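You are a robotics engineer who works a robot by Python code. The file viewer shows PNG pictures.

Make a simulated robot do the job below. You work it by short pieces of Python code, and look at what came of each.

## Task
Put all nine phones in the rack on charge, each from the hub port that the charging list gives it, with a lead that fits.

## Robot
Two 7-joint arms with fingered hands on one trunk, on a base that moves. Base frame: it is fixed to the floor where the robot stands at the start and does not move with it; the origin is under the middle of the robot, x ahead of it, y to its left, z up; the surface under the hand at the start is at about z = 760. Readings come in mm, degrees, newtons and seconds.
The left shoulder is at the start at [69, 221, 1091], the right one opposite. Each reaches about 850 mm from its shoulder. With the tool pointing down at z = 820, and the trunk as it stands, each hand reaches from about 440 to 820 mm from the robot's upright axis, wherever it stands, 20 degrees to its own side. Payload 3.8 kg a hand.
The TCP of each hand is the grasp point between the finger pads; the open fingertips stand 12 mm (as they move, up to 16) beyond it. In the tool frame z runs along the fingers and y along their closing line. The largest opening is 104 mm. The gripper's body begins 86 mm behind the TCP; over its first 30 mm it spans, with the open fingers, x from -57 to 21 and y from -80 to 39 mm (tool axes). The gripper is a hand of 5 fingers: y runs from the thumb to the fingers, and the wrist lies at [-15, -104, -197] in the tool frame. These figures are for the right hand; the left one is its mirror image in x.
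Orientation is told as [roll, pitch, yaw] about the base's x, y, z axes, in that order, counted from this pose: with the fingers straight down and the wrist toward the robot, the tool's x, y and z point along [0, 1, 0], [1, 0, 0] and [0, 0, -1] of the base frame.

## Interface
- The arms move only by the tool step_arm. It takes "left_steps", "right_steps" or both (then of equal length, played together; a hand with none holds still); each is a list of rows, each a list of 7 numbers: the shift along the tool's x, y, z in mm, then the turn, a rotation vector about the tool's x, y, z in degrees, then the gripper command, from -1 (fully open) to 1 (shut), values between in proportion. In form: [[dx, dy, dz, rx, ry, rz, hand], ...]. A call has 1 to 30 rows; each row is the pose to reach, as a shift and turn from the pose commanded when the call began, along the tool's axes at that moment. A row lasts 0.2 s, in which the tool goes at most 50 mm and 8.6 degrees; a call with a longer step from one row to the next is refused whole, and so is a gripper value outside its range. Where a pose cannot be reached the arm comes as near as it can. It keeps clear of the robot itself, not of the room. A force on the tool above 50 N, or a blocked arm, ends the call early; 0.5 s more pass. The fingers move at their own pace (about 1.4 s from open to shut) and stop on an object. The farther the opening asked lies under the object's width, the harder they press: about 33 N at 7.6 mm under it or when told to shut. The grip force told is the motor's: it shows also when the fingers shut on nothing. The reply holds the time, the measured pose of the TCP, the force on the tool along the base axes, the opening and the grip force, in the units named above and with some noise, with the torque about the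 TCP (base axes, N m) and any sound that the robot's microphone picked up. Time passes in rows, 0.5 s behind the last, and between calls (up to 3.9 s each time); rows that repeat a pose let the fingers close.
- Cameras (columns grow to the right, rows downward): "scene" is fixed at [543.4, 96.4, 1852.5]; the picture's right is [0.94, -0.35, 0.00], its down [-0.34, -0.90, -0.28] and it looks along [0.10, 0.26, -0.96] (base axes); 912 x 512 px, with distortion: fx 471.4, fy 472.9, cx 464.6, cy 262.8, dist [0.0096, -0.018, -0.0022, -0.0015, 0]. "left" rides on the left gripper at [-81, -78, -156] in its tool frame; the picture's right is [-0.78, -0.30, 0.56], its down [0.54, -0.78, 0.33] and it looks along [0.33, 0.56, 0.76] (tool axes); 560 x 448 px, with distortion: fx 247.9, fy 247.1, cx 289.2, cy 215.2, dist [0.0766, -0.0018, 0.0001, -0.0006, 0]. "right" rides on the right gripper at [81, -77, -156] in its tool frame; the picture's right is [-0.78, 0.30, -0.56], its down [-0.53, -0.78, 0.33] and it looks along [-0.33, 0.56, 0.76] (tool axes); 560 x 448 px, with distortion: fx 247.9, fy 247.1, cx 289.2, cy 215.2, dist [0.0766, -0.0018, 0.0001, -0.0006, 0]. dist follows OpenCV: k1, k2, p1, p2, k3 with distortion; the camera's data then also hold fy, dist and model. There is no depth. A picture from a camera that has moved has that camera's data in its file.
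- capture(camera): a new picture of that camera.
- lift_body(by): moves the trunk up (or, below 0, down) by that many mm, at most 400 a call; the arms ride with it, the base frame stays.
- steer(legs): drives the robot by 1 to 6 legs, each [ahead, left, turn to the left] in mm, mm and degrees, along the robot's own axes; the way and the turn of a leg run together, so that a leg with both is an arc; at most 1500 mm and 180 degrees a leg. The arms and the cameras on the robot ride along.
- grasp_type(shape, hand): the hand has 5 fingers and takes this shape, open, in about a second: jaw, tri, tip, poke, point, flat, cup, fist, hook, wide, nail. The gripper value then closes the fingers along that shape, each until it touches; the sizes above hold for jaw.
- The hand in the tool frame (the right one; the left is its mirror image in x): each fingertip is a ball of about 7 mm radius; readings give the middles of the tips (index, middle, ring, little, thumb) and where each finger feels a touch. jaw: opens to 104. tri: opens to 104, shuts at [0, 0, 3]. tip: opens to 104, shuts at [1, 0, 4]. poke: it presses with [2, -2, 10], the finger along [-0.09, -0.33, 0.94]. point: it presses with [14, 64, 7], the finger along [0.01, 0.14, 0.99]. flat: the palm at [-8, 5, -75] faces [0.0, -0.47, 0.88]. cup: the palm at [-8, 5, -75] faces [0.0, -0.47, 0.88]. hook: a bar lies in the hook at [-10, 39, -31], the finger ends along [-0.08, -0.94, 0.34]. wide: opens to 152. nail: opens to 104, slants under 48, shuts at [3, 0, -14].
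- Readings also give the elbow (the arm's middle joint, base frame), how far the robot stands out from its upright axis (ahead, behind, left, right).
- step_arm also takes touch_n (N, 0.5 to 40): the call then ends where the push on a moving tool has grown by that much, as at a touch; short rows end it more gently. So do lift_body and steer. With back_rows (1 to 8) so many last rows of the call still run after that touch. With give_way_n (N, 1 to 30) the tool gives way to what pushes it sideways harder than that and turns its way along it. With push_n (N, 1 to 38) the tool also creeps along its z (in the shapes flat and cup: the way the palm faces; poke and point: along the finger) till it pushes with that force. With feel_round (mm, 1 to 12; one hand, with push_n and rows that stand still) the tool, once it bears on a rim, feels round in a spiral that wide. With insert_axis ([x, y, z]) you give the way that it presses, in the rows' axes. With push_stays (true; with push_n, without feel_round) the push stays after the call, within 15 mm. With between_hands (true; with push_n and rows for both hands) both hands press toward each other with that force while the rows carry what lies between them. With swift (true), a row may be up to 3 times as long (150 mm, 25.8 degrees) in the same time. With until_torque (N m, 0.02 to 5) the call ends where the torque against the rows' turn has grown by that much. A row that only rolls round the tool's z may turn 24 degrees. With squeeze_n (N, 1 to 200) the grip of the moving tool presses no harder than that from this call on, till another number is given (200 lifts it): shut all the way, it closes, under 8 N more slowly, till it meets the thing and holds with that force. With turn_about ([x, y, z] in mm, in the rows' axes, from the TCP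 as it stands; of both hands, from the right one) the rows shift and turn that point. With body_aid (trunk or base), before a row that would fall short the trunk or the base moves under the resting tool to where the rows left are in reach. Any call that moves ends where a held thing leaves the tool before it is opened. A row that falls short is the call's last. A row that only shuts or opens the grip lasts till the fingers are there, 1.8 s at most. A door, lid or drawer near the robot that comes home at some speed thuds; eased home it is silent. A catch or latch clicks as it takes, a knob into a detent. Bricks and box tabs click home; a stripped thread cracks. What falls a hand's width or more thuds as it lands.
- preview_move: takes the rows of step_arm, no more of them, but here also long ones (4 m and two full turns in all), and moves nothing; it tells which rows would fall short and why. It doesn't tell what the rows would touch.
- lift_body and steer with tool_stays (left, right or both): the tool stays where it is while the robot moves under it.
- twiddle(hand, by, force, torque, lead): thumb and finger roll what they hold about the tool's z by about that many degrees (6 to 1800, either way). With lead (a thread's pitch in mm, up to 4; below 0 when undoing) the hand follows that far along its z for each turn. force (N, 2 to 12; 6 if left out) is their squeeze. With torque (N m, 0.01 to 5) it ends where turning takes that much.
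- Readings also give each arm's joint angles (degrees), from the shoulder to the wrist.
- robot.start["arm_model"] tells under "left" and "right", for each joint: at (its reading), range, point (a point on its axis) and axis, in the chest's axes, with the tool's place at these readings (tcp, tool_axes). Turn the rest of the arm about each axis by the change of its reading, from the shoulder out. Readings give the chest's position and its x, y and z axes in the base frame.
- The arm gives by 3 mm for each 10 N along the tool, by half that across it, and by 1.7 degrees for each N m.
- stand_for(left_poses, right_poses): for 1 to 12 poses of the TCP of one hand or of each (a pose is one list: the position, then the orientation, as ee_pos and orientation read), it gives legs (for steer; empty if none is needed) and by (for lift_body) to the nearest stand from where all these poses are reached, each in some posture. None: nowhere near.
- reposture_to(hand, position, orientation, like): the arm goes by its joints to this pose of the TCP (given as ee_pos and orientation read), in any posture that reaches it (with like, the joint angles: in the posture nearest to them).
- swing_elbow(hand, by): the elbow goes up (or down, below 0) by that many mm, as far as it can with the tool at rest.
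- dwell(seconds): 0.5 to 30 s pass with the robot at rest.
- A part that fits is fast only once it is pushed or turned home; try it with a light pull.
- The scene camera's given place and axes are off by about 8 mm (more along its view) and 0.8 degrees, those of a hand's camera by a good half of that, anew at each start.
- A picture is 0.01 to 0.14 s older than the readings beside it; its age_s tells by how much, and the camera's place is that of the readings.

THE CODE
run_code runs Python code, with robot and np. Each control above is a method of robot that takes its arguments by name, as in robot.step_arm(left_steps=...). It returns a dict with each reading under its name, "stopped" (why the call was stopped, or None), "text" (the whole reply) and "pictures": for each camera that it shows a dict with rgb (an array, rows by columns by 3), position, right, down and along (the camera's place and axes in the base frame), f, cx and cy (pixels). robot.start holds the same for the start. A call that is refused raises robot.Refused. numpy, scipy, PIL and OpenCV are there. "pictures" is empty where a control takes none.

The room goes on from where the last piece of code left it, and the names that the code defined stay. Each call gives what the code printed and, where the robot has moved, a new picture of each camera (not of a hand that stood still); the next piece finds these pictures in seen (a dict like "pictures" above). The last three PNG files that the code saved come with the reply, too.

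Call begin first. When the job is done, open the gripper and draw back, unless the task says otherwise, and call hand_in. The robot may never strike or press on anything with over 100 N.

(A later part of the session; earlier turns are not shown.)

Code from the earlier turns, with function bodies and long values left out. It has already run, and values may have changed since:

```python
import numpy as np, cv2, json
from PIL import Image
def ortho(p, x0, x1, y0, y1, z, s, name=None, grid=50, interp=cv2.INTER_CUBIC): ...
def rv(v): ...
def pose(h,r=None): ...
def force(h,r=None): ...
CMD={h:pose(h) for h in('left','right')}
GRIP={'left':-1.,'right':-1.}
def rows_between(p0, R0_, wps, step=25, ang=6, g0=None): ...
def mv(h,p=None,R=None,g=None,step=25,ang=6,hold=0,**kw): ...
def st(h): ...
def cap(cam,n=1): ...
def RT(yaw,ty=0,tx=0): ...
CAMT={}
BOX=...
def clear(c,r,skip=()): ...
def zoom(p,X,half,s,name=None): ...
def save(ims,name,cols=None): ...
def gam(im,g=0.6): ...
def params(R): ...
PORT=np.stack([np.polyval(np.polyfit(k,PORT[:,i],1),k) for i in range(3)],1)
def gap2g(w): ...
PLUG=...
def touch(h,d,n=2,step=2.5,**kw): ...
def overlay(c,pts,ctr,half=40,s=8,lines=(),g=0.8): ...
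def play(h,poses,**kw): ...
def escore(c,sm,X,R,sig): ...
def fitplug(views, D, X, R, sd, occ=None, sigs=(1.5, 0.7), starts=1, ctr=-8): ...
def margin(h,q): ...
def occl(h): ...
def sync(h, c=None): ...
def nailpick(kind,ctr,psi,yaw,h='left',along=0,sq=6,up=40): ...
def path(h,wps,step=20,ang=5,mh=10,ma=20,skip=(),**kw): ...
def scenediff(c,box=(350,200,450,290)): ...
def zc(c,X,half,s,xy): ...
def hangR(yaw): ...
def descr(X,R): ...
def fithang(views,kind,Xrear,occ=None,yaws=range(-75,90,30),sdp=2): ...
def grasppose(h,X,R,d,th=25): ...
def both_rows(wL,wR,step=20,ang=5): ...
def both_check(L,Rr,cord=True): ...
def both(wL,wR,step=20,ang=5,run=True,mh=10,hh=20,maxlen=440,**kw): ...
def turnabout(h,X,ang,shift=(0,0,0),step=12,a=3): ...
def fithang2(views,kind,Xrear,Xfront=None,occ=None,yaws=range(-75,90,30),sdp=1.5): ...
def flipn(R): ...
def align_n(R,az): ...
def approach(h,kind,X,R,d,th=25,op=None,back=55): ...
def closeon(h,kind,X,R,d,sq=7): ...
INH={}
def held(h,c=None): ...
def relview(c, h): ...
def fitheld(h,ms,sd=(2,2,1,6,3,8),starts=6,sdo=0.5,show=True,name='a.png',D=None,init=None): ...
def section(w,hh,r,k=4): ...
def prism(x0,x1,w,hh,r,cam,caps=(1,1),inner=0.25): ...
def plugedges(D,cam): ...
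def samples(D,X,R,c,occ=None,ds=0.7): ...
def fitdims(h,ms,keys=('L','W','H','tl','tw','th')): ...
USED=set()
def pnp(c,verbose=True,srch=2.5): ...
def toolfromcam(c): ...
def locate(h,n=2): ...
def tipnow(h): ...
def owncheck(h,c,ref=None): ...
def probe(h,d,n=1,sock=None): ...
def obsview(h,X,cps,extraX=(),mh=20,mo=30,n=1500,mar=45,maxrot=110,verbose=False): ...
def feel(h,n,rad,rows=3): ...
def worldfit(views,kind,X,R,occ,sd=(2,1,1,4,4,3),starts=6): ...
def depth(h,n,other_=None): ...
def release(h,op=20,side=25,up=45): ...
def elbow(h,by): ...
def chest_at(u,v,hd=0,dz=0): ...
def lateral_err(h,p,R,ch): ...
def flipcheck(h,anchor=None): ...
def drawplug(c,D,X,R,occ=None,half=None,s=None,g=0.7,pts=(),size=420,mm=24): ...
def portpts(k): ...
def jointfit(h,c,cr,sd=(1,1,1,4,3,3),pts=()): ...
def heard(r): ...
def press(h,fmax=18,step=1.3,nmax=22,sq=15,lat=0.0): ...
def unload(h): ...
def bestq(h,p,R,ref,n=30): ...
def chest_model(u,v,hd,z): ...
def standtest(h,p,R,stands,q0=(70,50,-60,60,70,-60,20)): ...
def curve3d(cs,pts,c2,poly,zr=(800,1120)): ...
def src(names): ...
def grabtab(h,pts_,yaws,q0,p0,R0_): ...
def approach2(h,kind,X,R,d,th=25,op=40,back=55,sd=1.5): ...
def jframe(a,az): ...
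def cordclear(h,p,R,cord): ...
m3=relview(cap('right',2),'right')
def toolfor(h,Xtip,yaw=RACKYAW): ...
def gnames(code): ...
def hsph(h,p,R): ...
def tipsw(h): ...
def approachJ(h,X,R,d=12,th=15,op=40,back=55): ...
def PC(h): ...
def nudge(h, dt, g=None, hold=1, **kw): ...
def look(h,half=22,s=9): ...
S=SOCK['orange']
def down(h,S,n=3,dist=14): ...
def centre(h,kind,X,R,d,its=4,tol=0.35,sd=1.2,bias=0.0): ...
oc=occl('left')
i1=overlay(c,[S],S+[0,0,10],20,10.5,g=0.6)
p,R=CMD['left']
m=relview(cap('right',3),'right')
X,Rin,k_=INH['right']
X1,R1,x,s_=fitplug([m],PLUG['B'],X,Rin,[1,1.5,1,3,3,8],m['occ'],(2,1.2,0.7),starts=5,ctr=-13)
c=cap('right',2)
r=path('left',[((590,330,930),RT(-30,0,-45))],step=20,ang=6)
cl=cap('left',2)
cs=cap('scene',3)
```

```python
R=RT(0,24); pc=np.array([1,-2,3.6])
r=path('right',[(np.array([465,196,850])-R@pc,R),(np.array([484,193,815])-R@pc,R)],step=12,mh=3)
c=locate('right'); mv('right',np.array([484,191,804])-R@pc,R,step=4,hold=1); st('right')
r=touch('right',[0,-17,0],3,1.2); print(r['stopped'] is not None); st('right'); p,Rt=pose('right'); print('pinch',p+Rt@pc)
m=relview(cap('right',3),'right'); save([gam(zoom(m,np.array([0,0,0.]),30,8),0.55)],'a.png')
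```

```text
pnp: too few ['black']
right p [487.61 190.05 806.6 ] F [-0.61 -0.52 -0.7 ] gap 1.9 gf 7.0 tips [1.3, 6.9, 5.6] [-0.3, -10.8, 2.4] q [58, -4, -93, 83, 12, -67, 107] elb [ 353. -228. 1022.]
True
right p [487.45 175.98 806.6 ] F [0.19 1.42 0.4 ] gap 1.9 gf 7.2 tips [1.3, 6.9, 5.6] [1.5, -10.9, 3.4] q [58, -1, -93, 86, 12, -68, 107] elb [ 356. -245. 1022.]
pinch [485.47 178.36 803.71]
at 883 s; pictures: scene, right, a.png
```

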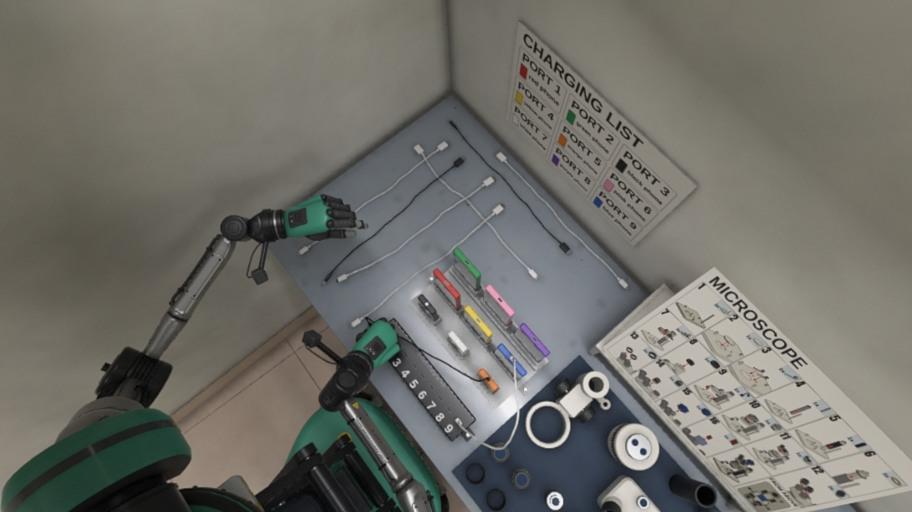

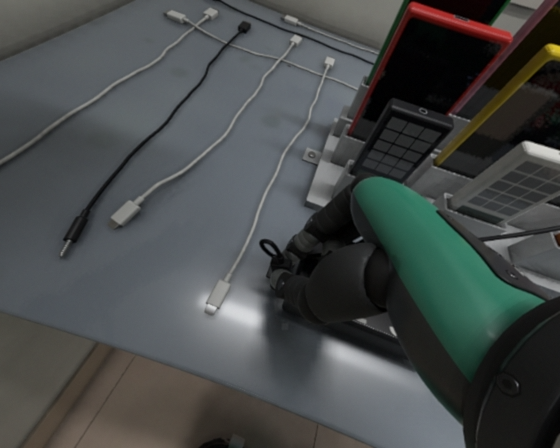

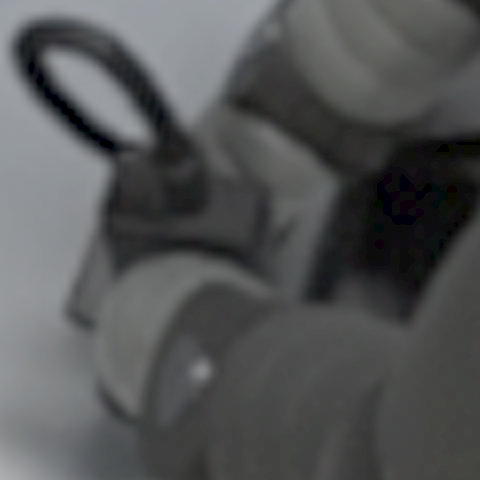

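```python
for i in range(3):
    nudge('right',CMD['right'][1].T@np.array([0,-1.3,0]),hold=2); print(pose('right')[0],force('right'))
    if force('right')[1]>5: break
p,R=CMD['right']; mv('right',p+[0,6,3],step=3); mv('right',p+[0,10,50],step=10,hold=1)
m=relview(cap('right',3),'right'); X,Rin,k_=INH['right']; piv=X-Rin[:,0]*13; out=[]
for a in(20,30,40):
    Rn=rv(np.array([0,a,0.]))@Rin; X1,R1,x,s_=fitplug([m],PLUG['B'],piv+Rn[:,0]*13,Rn,[1,1.5,1,3,3,6],m['occ'],(2,1.2,0.7),starts=2,ctr=-13)
    out.append((escore(m,samples(PLUG['B'],X1,R1,m,m['occ']),X1,R1,0.7),X1,R1)); print(a,round(out[-1][0]),round(s_,2),X1,R1[:,0])
out.sort(key=lambda a:-a[0]); INH['right']=(out[0][1],out[0][2],'B')
save([drawplug(m,PLUG['B'],out[0][1],out[0][2],m['occ']),gam(zoom(m3,np.array([0,0,0.]),30,7),0.55),gam(zoom(m,np.array([0,0,0.]),30,7),0.55)],'a.png')
```

```text
[485.31 173.56 806.7 ] [0.88 2.76 0.7 ]
[485.65 173.33 806.9 ] [ 0.13  3.03 -0.9 ]
[487.26 173.08 806.9 ] [-0.33  3.83  1.2 ]
20 132 1.24 [-6.16 -2.41 11.88] [-0.66  0.04  0.75]
30 131 1.19 [-5.85 -2.33 11.96] [-0.65  0.05  0.76]
40 87 0.75 [-2.79 -2.12 13.26] [-0.32 -0.03  0.95]
at 888 s; pictures: scene, right, a.png
```

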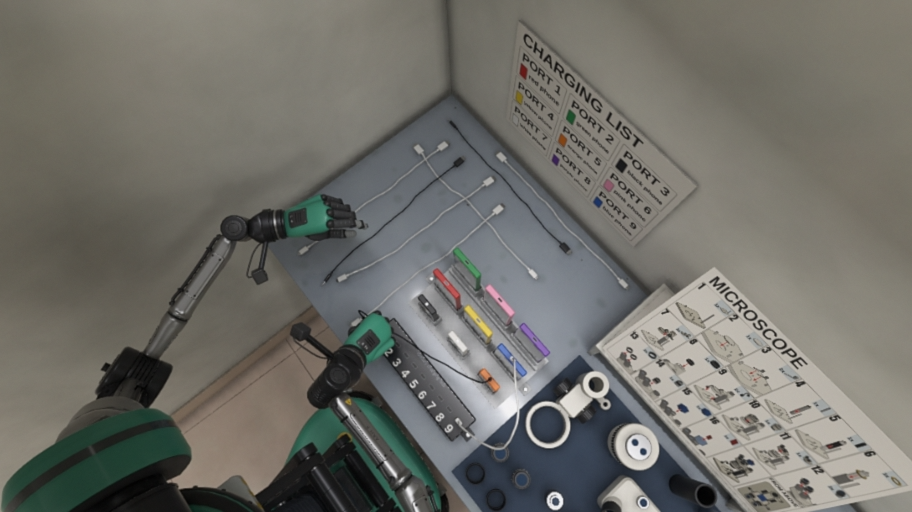

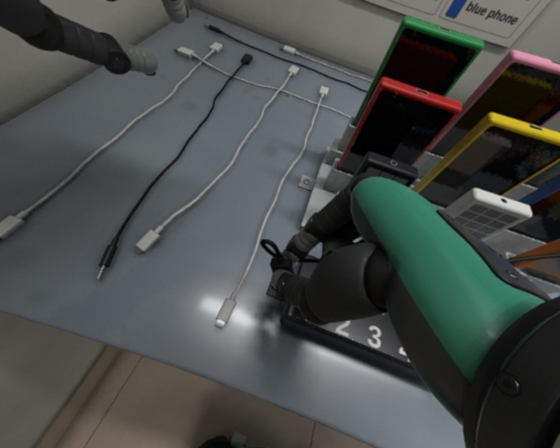

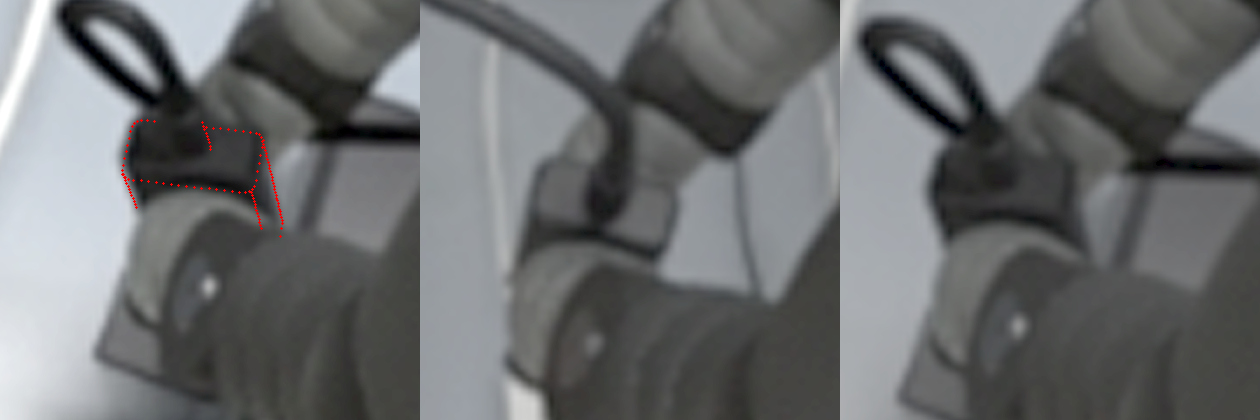

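```python
R=RT(0,6)
r=path('right',[(np.array([484,193,815])-R@pc,R)],step=12,mh=3)
mv('right',np.array([484,191,805])-R@pc,R,step=4,hold=1)
r=touch('right',[0,-15,0],3,1.2); p,Rt=pose('right'); print('pinch',p+Rt@pc,force('right'))
for i in range(3):
    nudge('right',CMD['right'][1].T@np.array([0,-1.3,0]),hold=2); print(pose('right')[0],force('right'))
    if force('right')[1]>3.5: break
p,R=CMD['right']; mv('right',p+[0,6,3],step=3); mv('right',p+[0,10,50],step=10,hold=1)
m=relview(cap('right',3),'right'); X,Rin,k_=INH['right']; piv=X-Rin[:,0]*13; out=[]
for a in(8,16,24):
    Rn=rv(np.array([0,a,0.]))@Rin; X1,R1,x,s_=fitplug([m],PLUG['B'],piv+Rn[:,0]*13,Rn,[1,1.5,1,3,3,6],m['occ'],(2,1.2,0.7),starts=2,ctr=-13)
    out.append((escore(m,samples(PLUG['B'],X1,R1,m,m['occ']),X1,R1,0.7),X1,R1)); print(a,round(out[-1][0]),round(s_,2),X1,R1[:,0])
out.sort(key=lambda a:-a[0]); INH['right']=(out[0][1],out[0][2],'B'); st('right')
save([drawplug(m,PLUG['B'],out[0][1],out[0][2],m['occ']),gam(zoom(m3,np.array([0,0,0.]),30,7),0.55),gam(zoom(m,np.array([0,0,0.]),30,7),0.55)],'a.png')
```

```text
pinch [482.94 178.37 807.23] [1.05 1.75 1.  ]
[485.37 173.43 809.6 ] [0.81 2.26 0.5 ]
[486.29 172.15 809.4 ] [-0.76  1.44  0.  ]
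[486.25 171.74 809.8 ] [1.62 1.55 0.5 ]
8 102 0.96 [-4.04 -3.94 13.64] [-0.45 -0.04  0.89]
16 105 1.03 [-3.65 -3.4  13.83] [-0.44 -0.02  0.9 ]
24 126 1.01 [-0.29 -2.3  14.9 ] [-0.28  0.02  0.96]
right p [487.09 180.89 859.2 ] F [-0.4   0.67  0.3 ] gap 1.9 gf 7.3 tips [1.1, 4.5, 3.6] [1.3, -9.4, 2.5] q [63, -13, -88, 79, 20, -88, 92] elb [ 360. -185. 1052.]
at 898 s; pictures: scene, right, a.png
```

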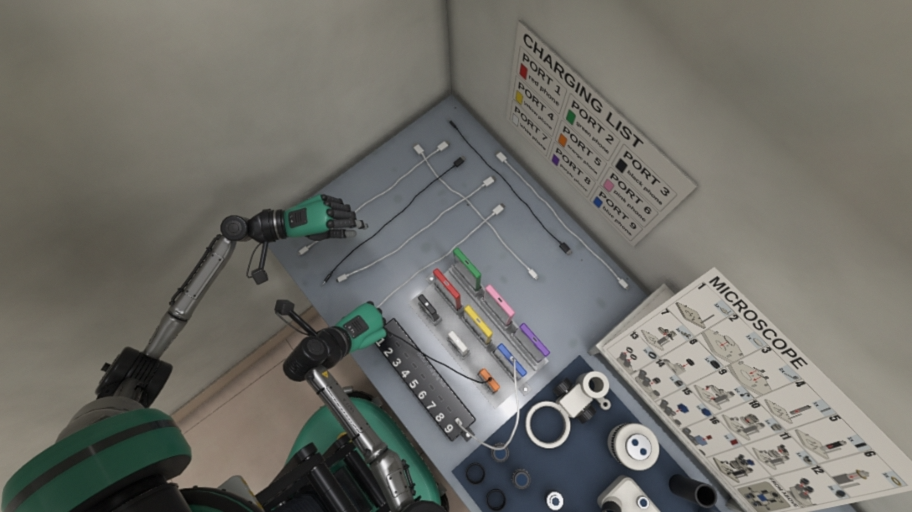

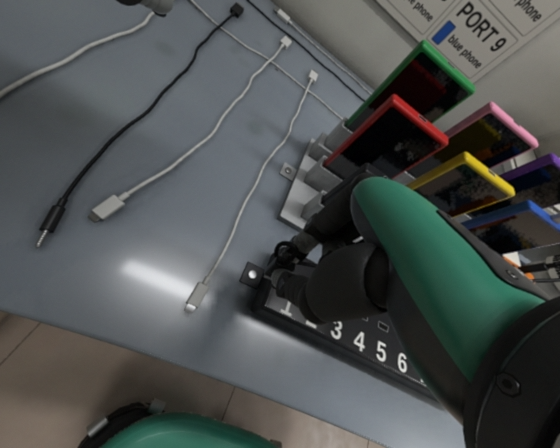

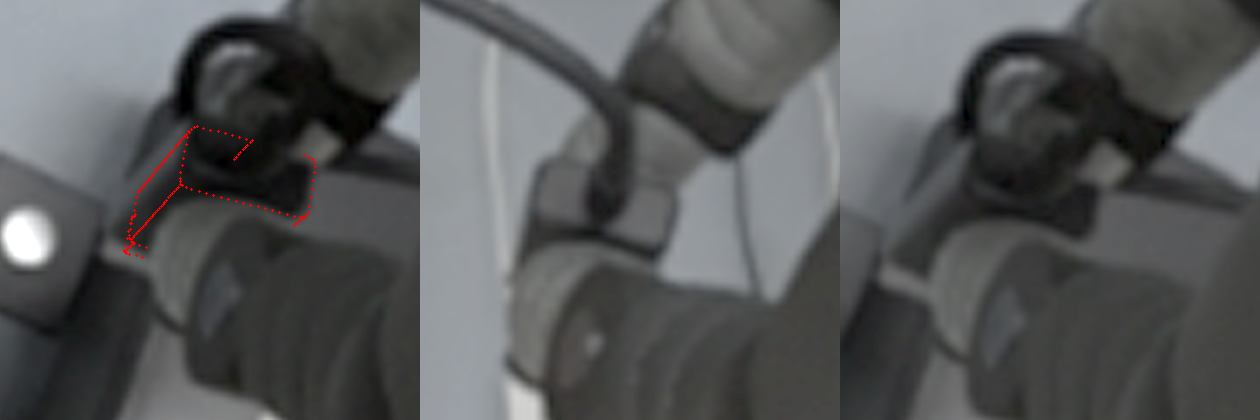

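```python
def measure(h,Pm,yaws=(15,62),kind=None,sd=(2,2,2,8,8,8),tys=(25,10),starts=8):
    o='left' if h=='right' else 'right'; sg=1 if h=='right' else -1; Pm=np.array(Pm,float)
    ms=[]
    for y,ty in zip(yaws,tys):
        r=path(h,[(Pm,RT(sg*y,sg*ty))],ang=6)
        if r is None: return None
        ms.append(relview(cap(o,2),h))
    ms.append(relview(cap(h,3),h)); REF[h]=ms[-1]; MS[h]=ms
    return fitheld(h,ms,sd=sd,starts=starts,sdo=0.6)
REF={};MS={}
Pm=np.array([560,130,1060.])
r=both([((600,330,1000),RT(-25,0,-50)),(Pm+[61,110,-25],RT(-20,0,-60))],[((510,150,980),RT(5,15)),(Pm,RT(15,25))],step=20,maxlen=900)
measure('right',Pm); st('right')
```

```text
fits [(-1289, [-1.2, -4.6, 26.2]), (-1289, [-1.4, -4.5, 26.2]), (-1287, [-1.1, -4.6, 26.1])] delta [2.95 0.43 0.59 4.92 7.13 5.39] offs [-0.47 -0.15  1.05  0.17 -0.18 -0.56]
tip [-1.23 -4.58 26.23] axis [-0.21 -0.11  0.97] n [0.05 0.99 0.12] pinch [-14.88  -2.38  -0.63]
right p [ 560.98  128.3  1060.8 ] F [1.12 0.45 0.4 ] gap 1.9 gf 6.9 tips [1.1, 4.5, 3.6] [1.3, -9.4, 2.5] q [87, 4, -70, 77, 81, -68, 10] elb [ 416. -275. 1165.]
at 904 s; pictures: scene, right, left, a.png
```

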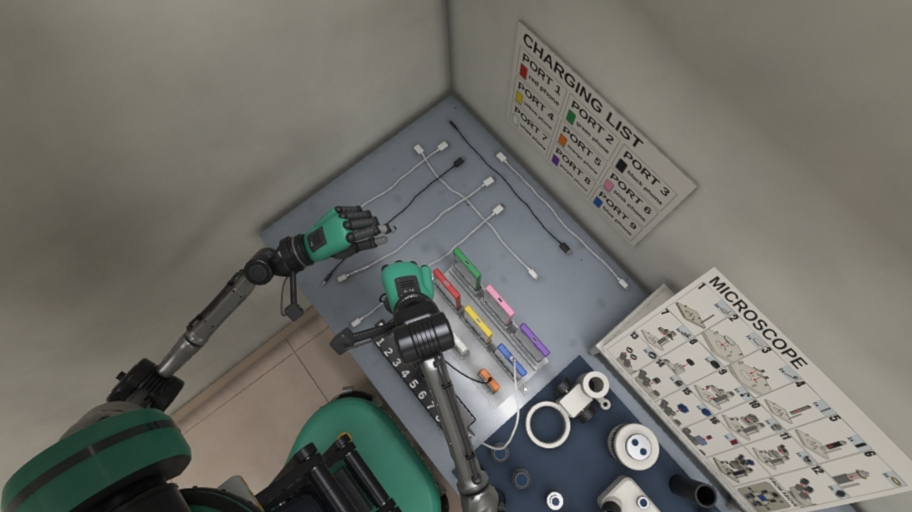

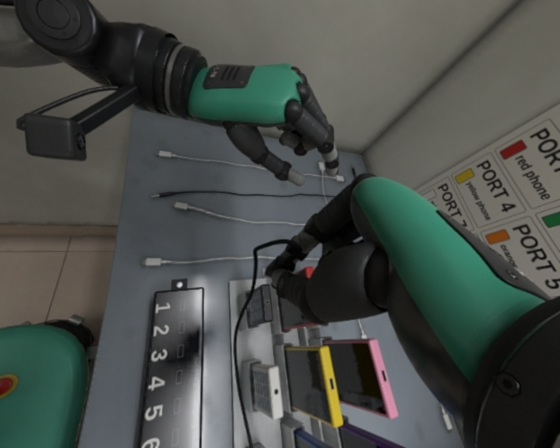

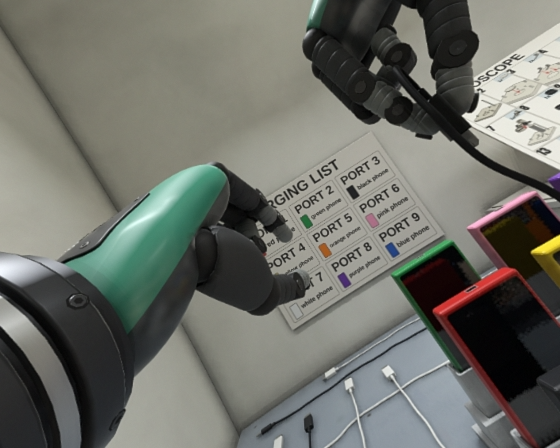

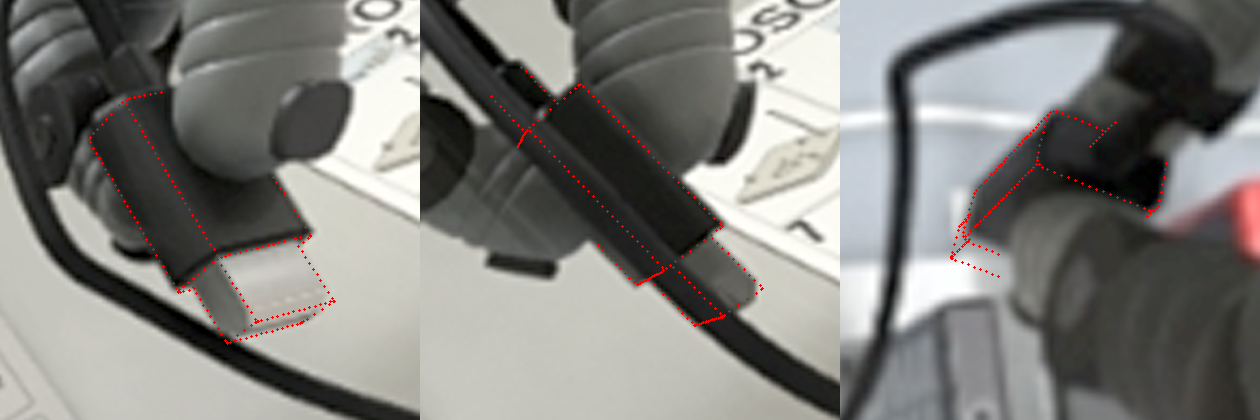

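```python
r=path('left',[((600,340,1000),RT(-25,0,-30))],step=25)
S=PORT[4].copy(); print(S)
p,R=toolfor('right',S+[0,0,8]); print(p,params(R),clear(*hsph('right',p+[0,0,-16],R),('hub',)),clear(*hsph('right',p+[0,0,-16],R)))
r=path('right',[((470,130,980),RT(10,15)),((440,110,880),RT(-20,15)),((445,50,845),RT(-15,12)),(p+[-30,0,3],R),(p,R)],step=14,mh=5)
c=locate('right',3); print('tip-port',tipnow('right')-S); st('right')
```

```text
[506.16  23.21 795.93]
[507.55  18.89 830.2 ] [-2.33 11.85 -6.52] (37.5, 'p9', 19) (4.8, 'hub', 5)
pnp ['black', 'white', 1, 2, 3, 4, 5, 6, 7, 8, 9] [ 0.08  0.03 -0.44 -0.    0.1   0.08] rms 0.08
tip-port [-0.67  0.81  7.68]
right p [507.17  18.94 831.2 ] F [ 0.91 -0.12 -0.9 ] gap 2.0 gf 6.7 tips [1.1, 4.5, 3.6] [1.3, -9.4, 2.5] q [71, 20, -102, 110, 16, -80, 110] elb [ 381. -350. 1077.]
at 913 s; pictures: scene, right, left
```

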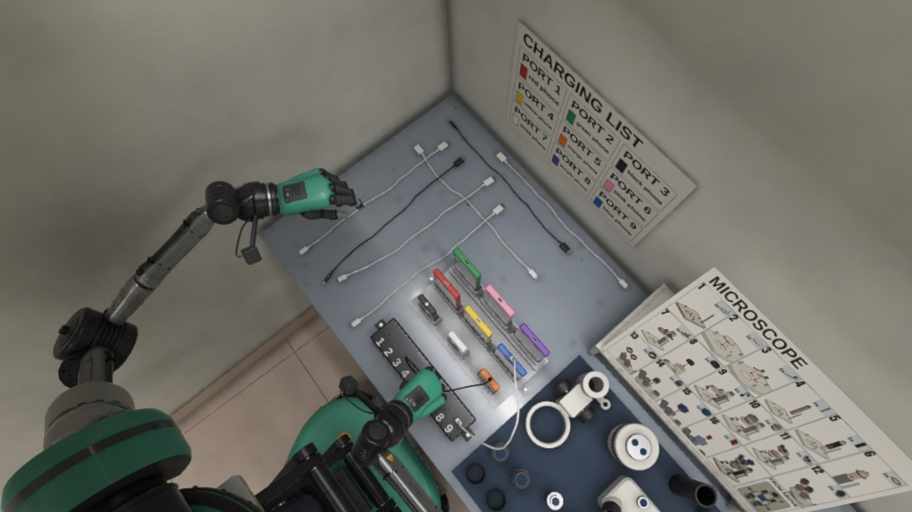

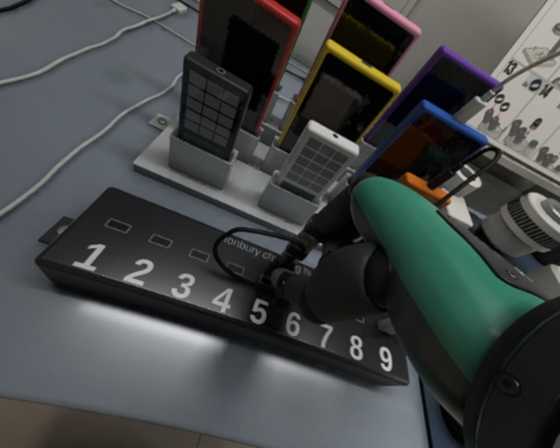

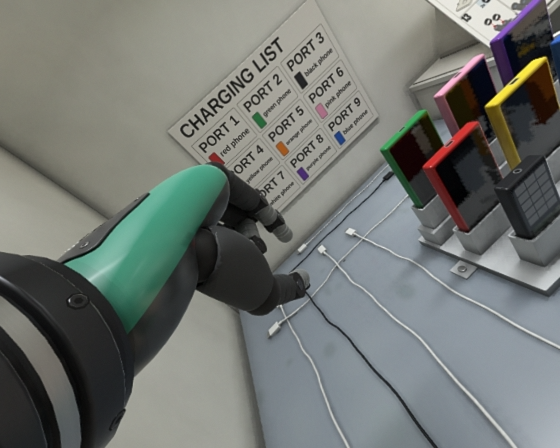

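```python
Tg=S+[0,0,10]
cps=[Tg+d*np.array([np.cos(np.radians(el))*np.cos(np.radians(az)),np.cos(np.radians(el))*np.sin(np.radians(az)),np.sin(np.radians(el))]) for d in(190,230) for el in(25,35) for az in(90,110,130)]
res=obsview('left',Tg,cps,mh=20,mo=20,n=400,maxrot=90,verbose=True)
for a,p,R,q in res[:10]: print(round(a),p.round(),params(R).round(),q.round(),(p+R@CAMT['left'][0]).round(),round(margin('left',q)))
```

```text
geom 70
28 [559. 104. 889.] [-44.  -7. -51.] [-10.  23.   5. 109. 105. -41. -73.] [385. 168. 938.] 35
30 [533.  86. 848.] [-54.  -7. -36.] [ -5.  34.  -5. 108.  96. -45. -62.] [385. 168. 938.] 36
31 [547. 143. 836.] [-50.  18. -29.] [-12.  38.  -1. 114.  81. -34. -70.] [372. 183. 903.] 30
31 [554. 110. 869.] [-53.  13. -32.] [ -6.  40.  -5. 115.  84. -38. -65.] [385. 168. 938.] 29
33 [546. 109. 870.] [-48.  -4. -55.] [-10.  18.   8. 104. 111. -50. -87.] [372. 183. 903.] 40
35 [563. 100. 920.] [-47.  10. -53.] [ -9.  24.   5. 113. 104. -43. -87.] [385. 168. 938.] 31
36 [568. 116. 916.] [-40. -13. -62.] [-10.  12.  10. 108. 113. -44. -81.] [385. 168. 938.] 35
36 [567. 109. 920.] [-47.  21. -47.] [-10.  30.   3. 117.  97. -37. -86.] [385. 168. 938.] 27
37 [556. 133. 883.] [-46.  25. -43.] [-14.  29.   5. 115.  97. -37. -94.] [372. 183. 903.] 29
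37 [571. 132. 909.] [-46.  29. -37.] [-11.  40.  -1. 121.  77. -28. -69.] [385. 168. 938.] 23
at 913 s; pictures: none, as the robot has not moved
```

```python
r=path('left',[((560,260,930),RT(-40,10,-30)),((525,170,860),RT(-50,15,-32))],step=20); st('left')
cl=pnp(cap('left',3)); c=locate('right',3)
p,R=CMD['right']; Xw,Rw=p+R@INH['right'][0],R@INH['right'][1]; oc=occl('right')
save([drawplug(v,PLUG['B'],Xw,Rw,oc,pts=portpts(4),mm=40,size=640) for v in(c,cl)],'a.png')
```

```text
left p [524.69 169.02 860.  ] F [ 0.85 -0.3   0.1 ] gap 25.5 gf 0.1 tips [-0.9, 20.0, 4.1] [-0.1, -20.9, 2.6] q [-19, 36, 9, 117, 91, -42, -75] elb [ 65. 342. 976.]
pnp [1, 2, 3, 4, 5, 6, 7, 8, 9] [-0.07 -0.36 -0.29 -0.01 -0.06 -0.07] rms 0.08
pnp ['black', 'white', 1, 2, 3, 4, 5, 6, 7, 8, 9] [ 0.06 -0.05 -0.4  -0.01  0.1   0.07] rms 0.09
at 916 s; pictures: scene, left, a.png
```

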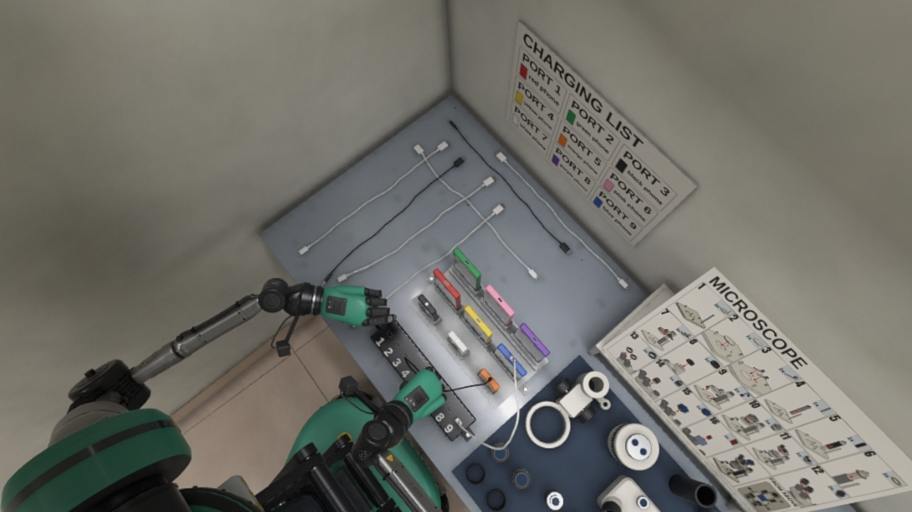

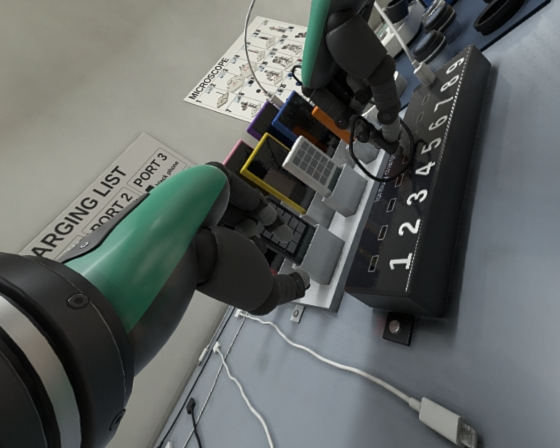

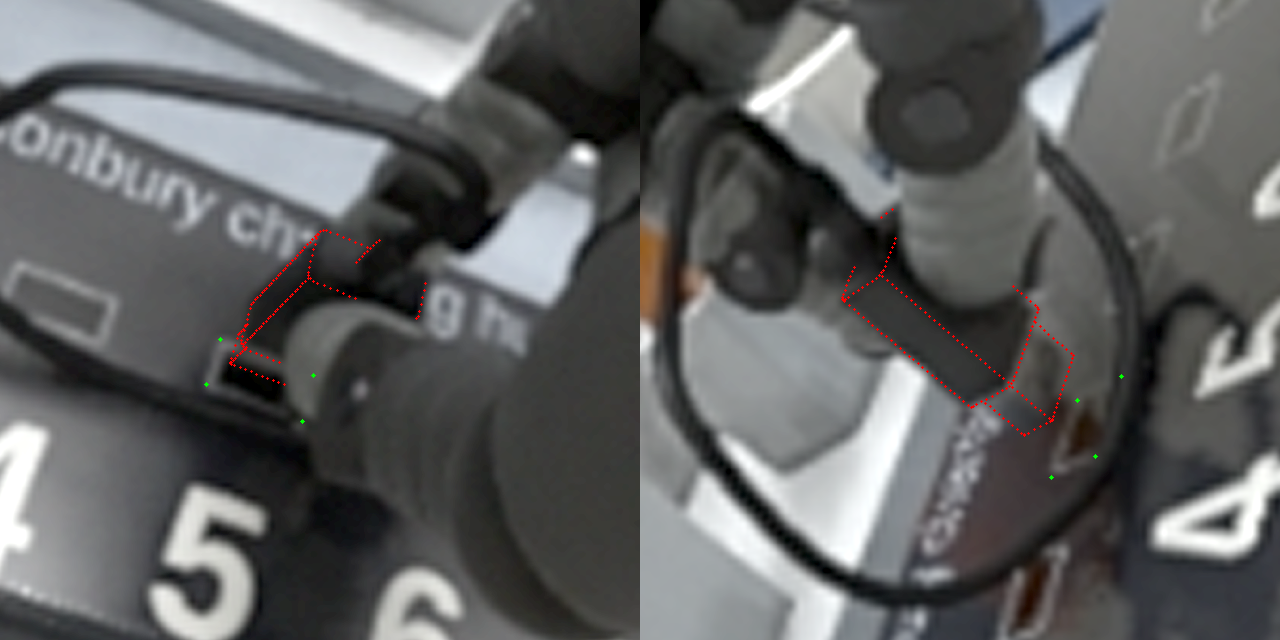

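```python
jointfit('right',c,cl,pts=portpts(4))
e=tipnow('right')-S; print(e)
p,R=toolfor('right',S+[0,0,4]); r=mv('right',p,R,step=3,hold=1); c=locate('right'); e=tipnow('right')-S; print(e)
if np.hypot(e[0],e[1])>0.4: nudge('right',CMD['right'][1].T@np.array([-e[0],-e[1],0]))
c=down('right',S,3,10)
```

```text
fits [(-489, [-0.8, -4.0, 25.8]), (-487, [-0.8, -4.0, 25.8]), (-487, [-0.8, -4.0, 25.8])] delta [-0.59  0.18  0.23  0.9  -0.77  0.18] offs [-0.02 -0.03  0.01]
tip [-0.84 -4.   25.77] axis [-0.2  -0.1   0.97] n [0.03 0.99 0.11] pinch [-14.3   -2.57  -0.82]
[-0.15  1.    8.31]
pnp ['black', 'white', 1, 2, 3, 4, 5, 6, 7, 8, 9] [-0.06  0.23  0.41 -0.02  0.08  0.11] rms 0.1
[-0.21  0.36  3.84]
pnp [1, 2, 3, 4, 5, 6, 7, 8, 9] [ 0.43  0.04 -0.33 -0.06  0.05  0.08] rms 0.07
stopped tip-sock [ 1.12 -0.34 -1.47] F [ 0.71 -0.68  1.3 ] []
at 919 s; pictures: scene, right, a.png
```

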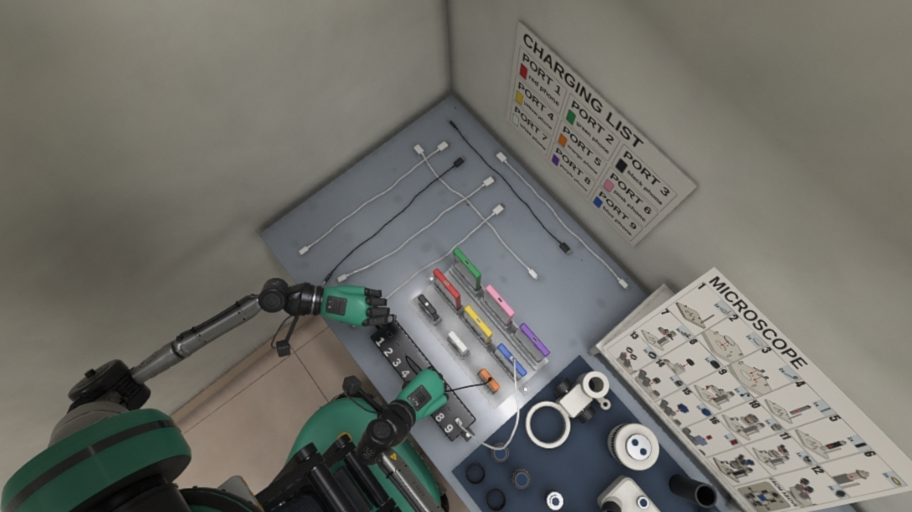

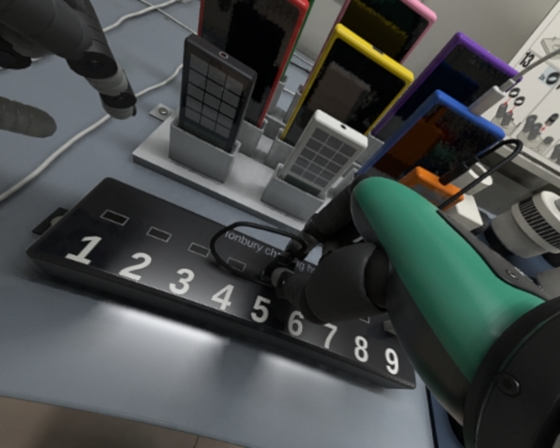

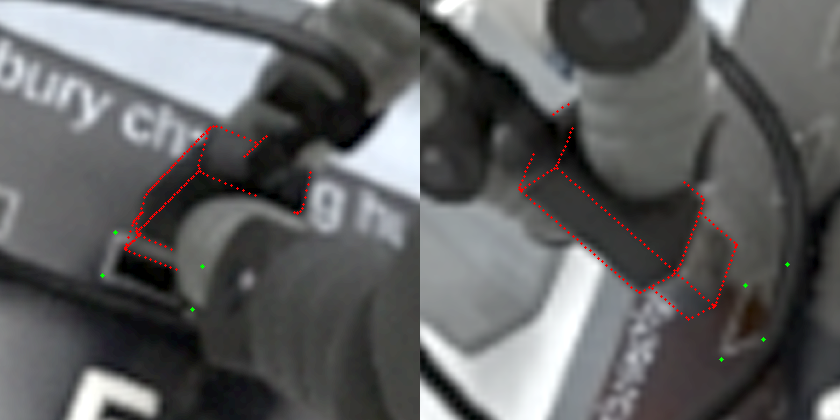

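```python
def wn(h,d,**kw): return nudge(h,CMD[h][1].T@np.asarray(d,float),**kw)
wn('right',[-1.0,0.2,0])
for i in range(5):
    r=wn('right',[0,0,-1.3],hold=2); F=force('right'); print(pose('right')[0],F,heard(r))
    if F[2]>6.5: break
c=locate('right'); print('tip-port',tipnow('right')-S); cl=pnp(cap('left',3),False)
p,R=CMD['right']; Xw,Rw=p+R@INH['right'][0],R@INH['right'][1]; oc=occl('right')
X1,R1,s_=worldfit([c,cl],'B',Xw+[0,0,1],Rw,oc); print(descr(X1,R1),'front-port',X1-S,round(s_,2))
save([drawplug(v,PLUG['B'],X1,R1,oc,pts=portpts(4)) for v in(c,cl)],'a.png')
```

```text
[506.87  18.41 820.6 ] [0.3  0.53 2.9 ] []
[506.93  17.97 820.5 ] [ 0.04 -1.08  4.9 ] []
[506.98  18.7  819.9 ] [ 0.37 -1.94  6.9 ] []
pnp [1, 2, 3, 4, 5, 6, 7, 8, 9] [ 0.07 -0.5  -0.07 -0.05  0.06  0.13] rms 0.07
tip-port [-0.48 -0.09 -2.65]
front [505.1  23.6 802.9] axis [-0.03  0.03 -1.  ] yaw -1.5 front-port [-1.06  0.37  6.92] 1.15
at 922 s; pictures: scene, a.png
```

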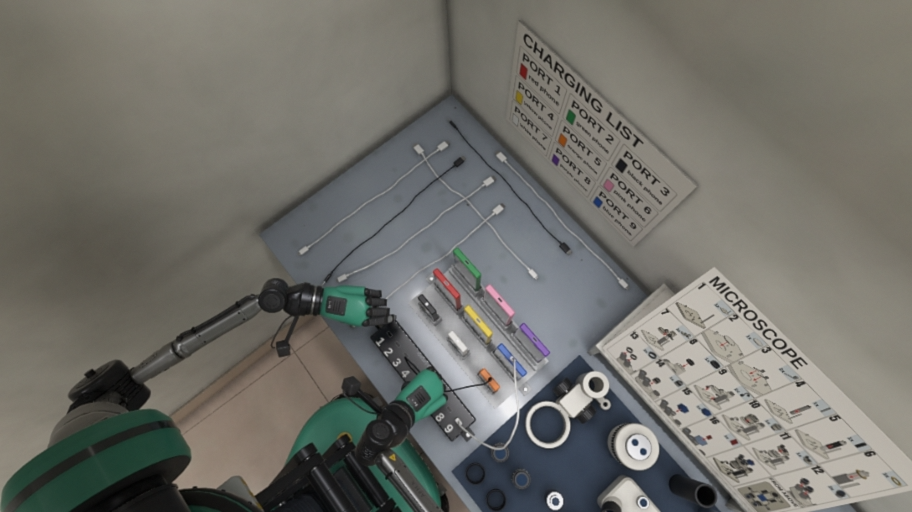

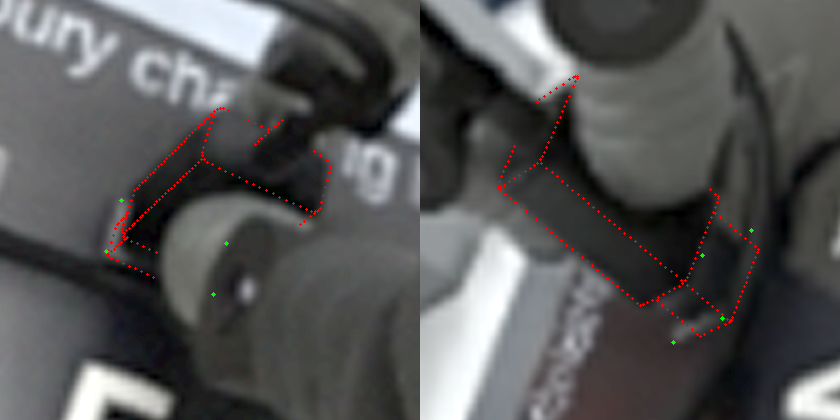

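```python
r=feel('right',7,2); c=locate('right'); print('tip-port',tipnow('right')-S,heard(r))
```

```text
right joints allow a turn about the tool's z of: [100.0, -220.0] | the right tool went since the first touch: [-0.4, -0.3, -3.7]
right p [505.98  17.99 815.9 ] F [-0.85 -1.18  3.  ] gap 1.6 gf 7.2 tips [1.3, 5.1, 4.0] [1.1, -9.3, 2.0] q [68, 20, -100, 108, 14, -78, 108] elb [ 373. -352. 1065.]
pnp [1, 2, 3, 4, 5, 7, 8, 9] [ 0.51 -0.18 -0.55 -0.06  0.07  0.09] rms 0.09
tip-port [-1.04 -0.23 -6.31] []
at 939 s; pictures: scene, right
```

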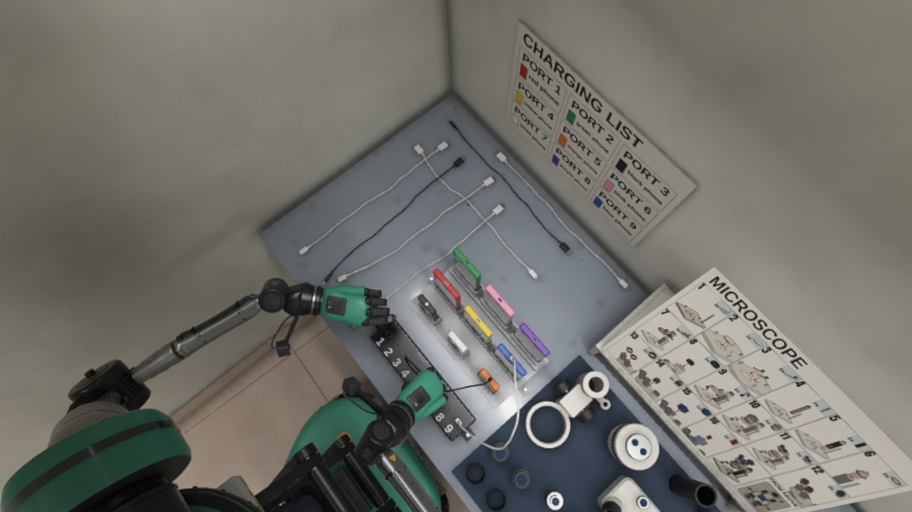

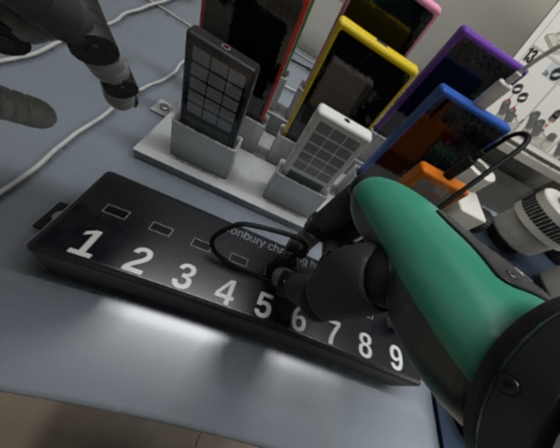

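```python
def seen2(h,S,kind,c=None,dz=(0,2,4),pts=()):
    o='left' if h=='right' else 'right'
    c=c or locate(h,3); cl=pnp(cap(o,3),False); p,R=CMD[h]; Xw,Rw=p+R@INH[h][0],R@INH[h][1]; oc=occl(h); out=[]
    for z in dz:
        X1,R1,s_=worldfit([c,cl],kind,Xw+[0,0,z],Rw,oc,starts=3); out.append((sum(escore(v,samples(PLUG[kind],X1,R1,v,oc),X1,R1,0.7) for v in(c,cl)),X1,R1))
    out.sort(key=lambda a:-a[0]); _,X1,R1=out[0]; print(descr(X1,R1),'front-socket',X1-S,[(round(a[0]),round(a[1][2]-S[2],1)) for a in out])
    save([drawplug(v,PLUG[kind],X1,R1,oc,pts=pts) for v in(c,cl)]+[overlay(cl,[],S+[0,0,8],22,9.5,g=0.5)],'a.png'); return X1,R1
X1,R1=seen2('right',S,'B',pts=portpts(4))
```

```text
pnp [1, 2, 3, 4, 5, 7, 8, 9] [ 0.51 -0.18 -0.55 -0.06  0.07  0.09] rms 0.09
front [505.4  23.4 800. ] axis [-0.05  0.04 -1.  ] yaw 0.7 front-socket [-0.78  0.2   4.08] [(310, np.float64(4.1)), (305, np.float64(4.9)), (304, np.float64(4.7))]
at 939 s; pictures: a.png
```

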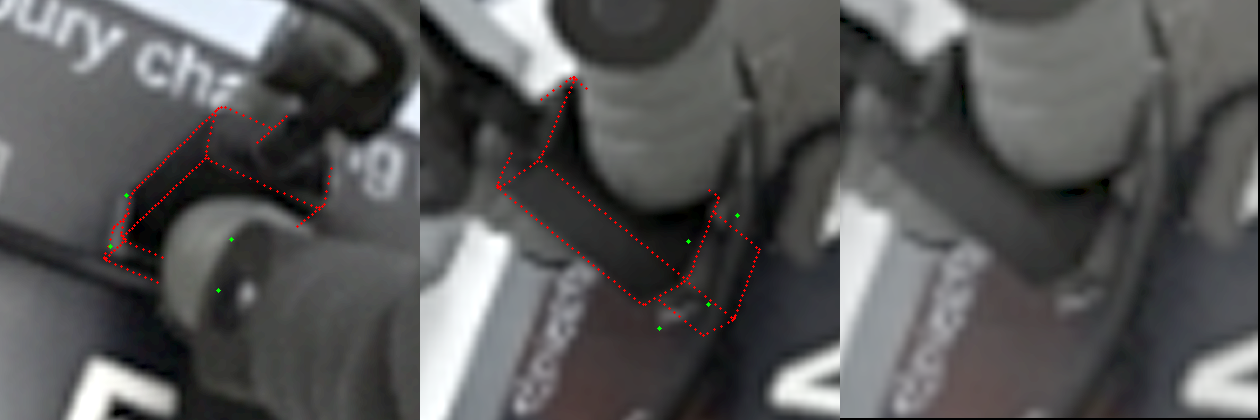

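```python
wn('right',[0.7,0,0])
snap=press('right',fmax=17,sq=15,nmax=14,step=1.5); st('right')
X1,R1=seen2('right',S,'B',pts=portpts(4))
```

```text
[(815.6, 5.3), (815.0, 8.8), (813.6, 9.7), (811.9, 8.8, 'heard: snap')] F [-0.89 -1.59  8.8 ] tips [1.4, 5.1, 3.8] [1.1, -9.3, 2.0] None
right p [506.01  19.57 811.9 ] F [-0.89 -1.59  8.8 ] gap 1.5 gf 15.0 tips [1.4, 5.1, 3.8] [1.1, -9.3, 2.0] q [67, 20, -101, 108, 14, -77, 108] elb [ 367. -351. 1060.]
pnp [1, 2, 3, 4, 5, 7, 8, 9] [ 0.08 -0.43  0.35 -0.03  0.06 -0.02] rms 0.08
front [505.6  23.7 798. ] axis [ 0.02  0.01 -1.  ] yaw -2.7 front-socket [-0.53  0.53  2.04] [(285, np.float64(2.0)), (283, np.float64(2.3)), (281, np.float64(2.2))]
at 943 s; pictures: scene, right, a.png
```

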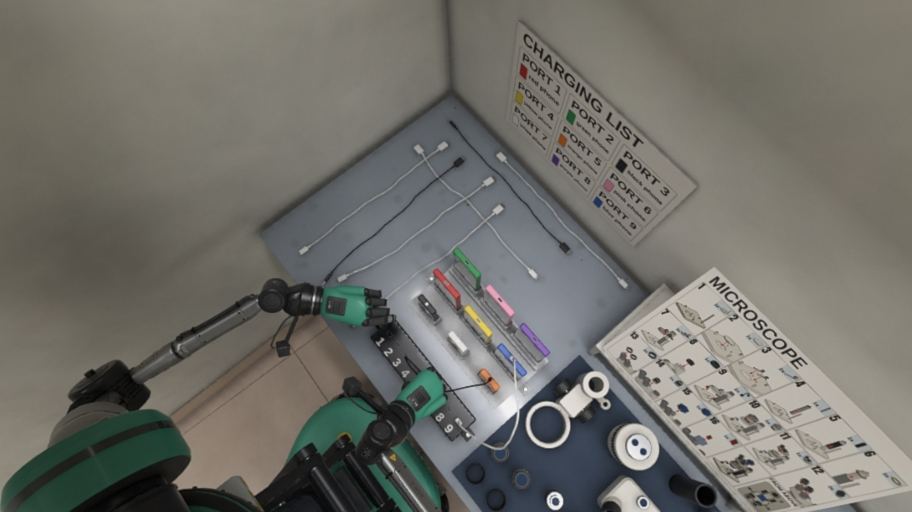

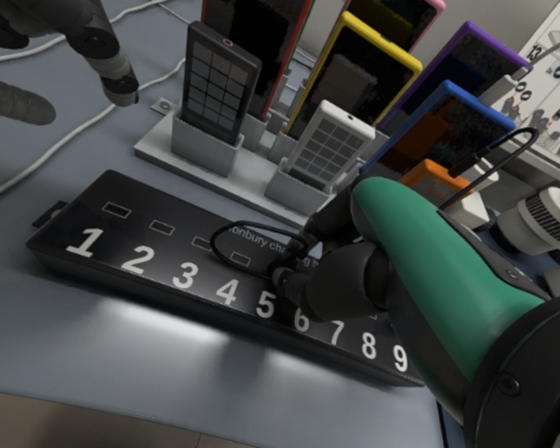

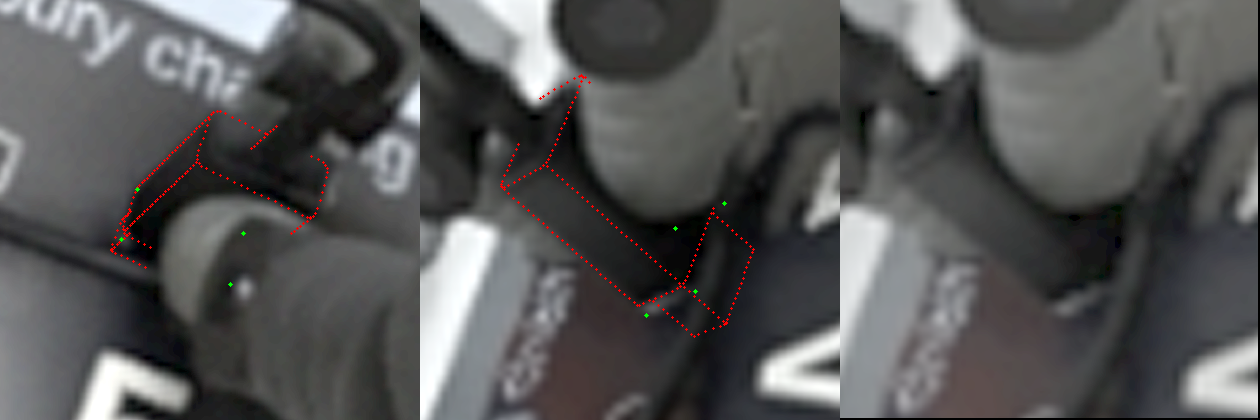

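```python
for i in range(4):
    r=wn('right',[0,0,-1.5],hold=1); F=force('right'); print(pose('right')[0],F,heard(r))
    if F[2]>13: break
unload('right'); mv('right',g=gap2g(22),hold=3)
p,R=CMD['right']; r=play('right',rows_between(p,R,[(p+[0,-3,8],R,GRIP['right']),(p+[-5,-20,45],R,GRIP['right'])],6,5),touch_n=4); print(r['stopped'])
r=path('right',[((470,10,980),RT(0,15))],step=15,mh=5)
c=locate('right',3); cl=pnp(cap('left',3),False)
X1,R1,s_=worldfit([c,cl],'B',S+[0,0,1],hangR(0.3),None); print(descr(X1,R1),X1-S,s_)
save([drawplug(v,PLUG['B'],X1,R1,None,pts=portpts(4)) for v in(c,cl)]+[overlay(cl,[],S+[0,0,8],22,9.5,g=0.5)],'a.png')
```

```text
[507.22  18.18 812.  ] [-1.12 -1.94  9.  ] []
[507.28  18.37 811.6 ] [-1.85 -2.2  11.3 ] []
[508.26  19.62 810.1 ] [-1.36 -1.42 11.6 ] []
[508.2   19.74 809.9 ] [-2.46 -2.41 15.3 ] []
F [-2.39  0.75 -1.  ]
None
pnp ['white', 'red', 'yellow', 'green', 'pink', 1, 2, 3, 5, 6] [ 1.45  0.16 -0.5  -0.    0.02 -0.04] rms 0.07
front [505.9  23.4 796.8] axis [-0.04 -0.   -1.  ] yaw -0.6 [-0.29  0.14  0.84] 0.9693351228855509
at 952 s; pictures: scene, right, a.png
```

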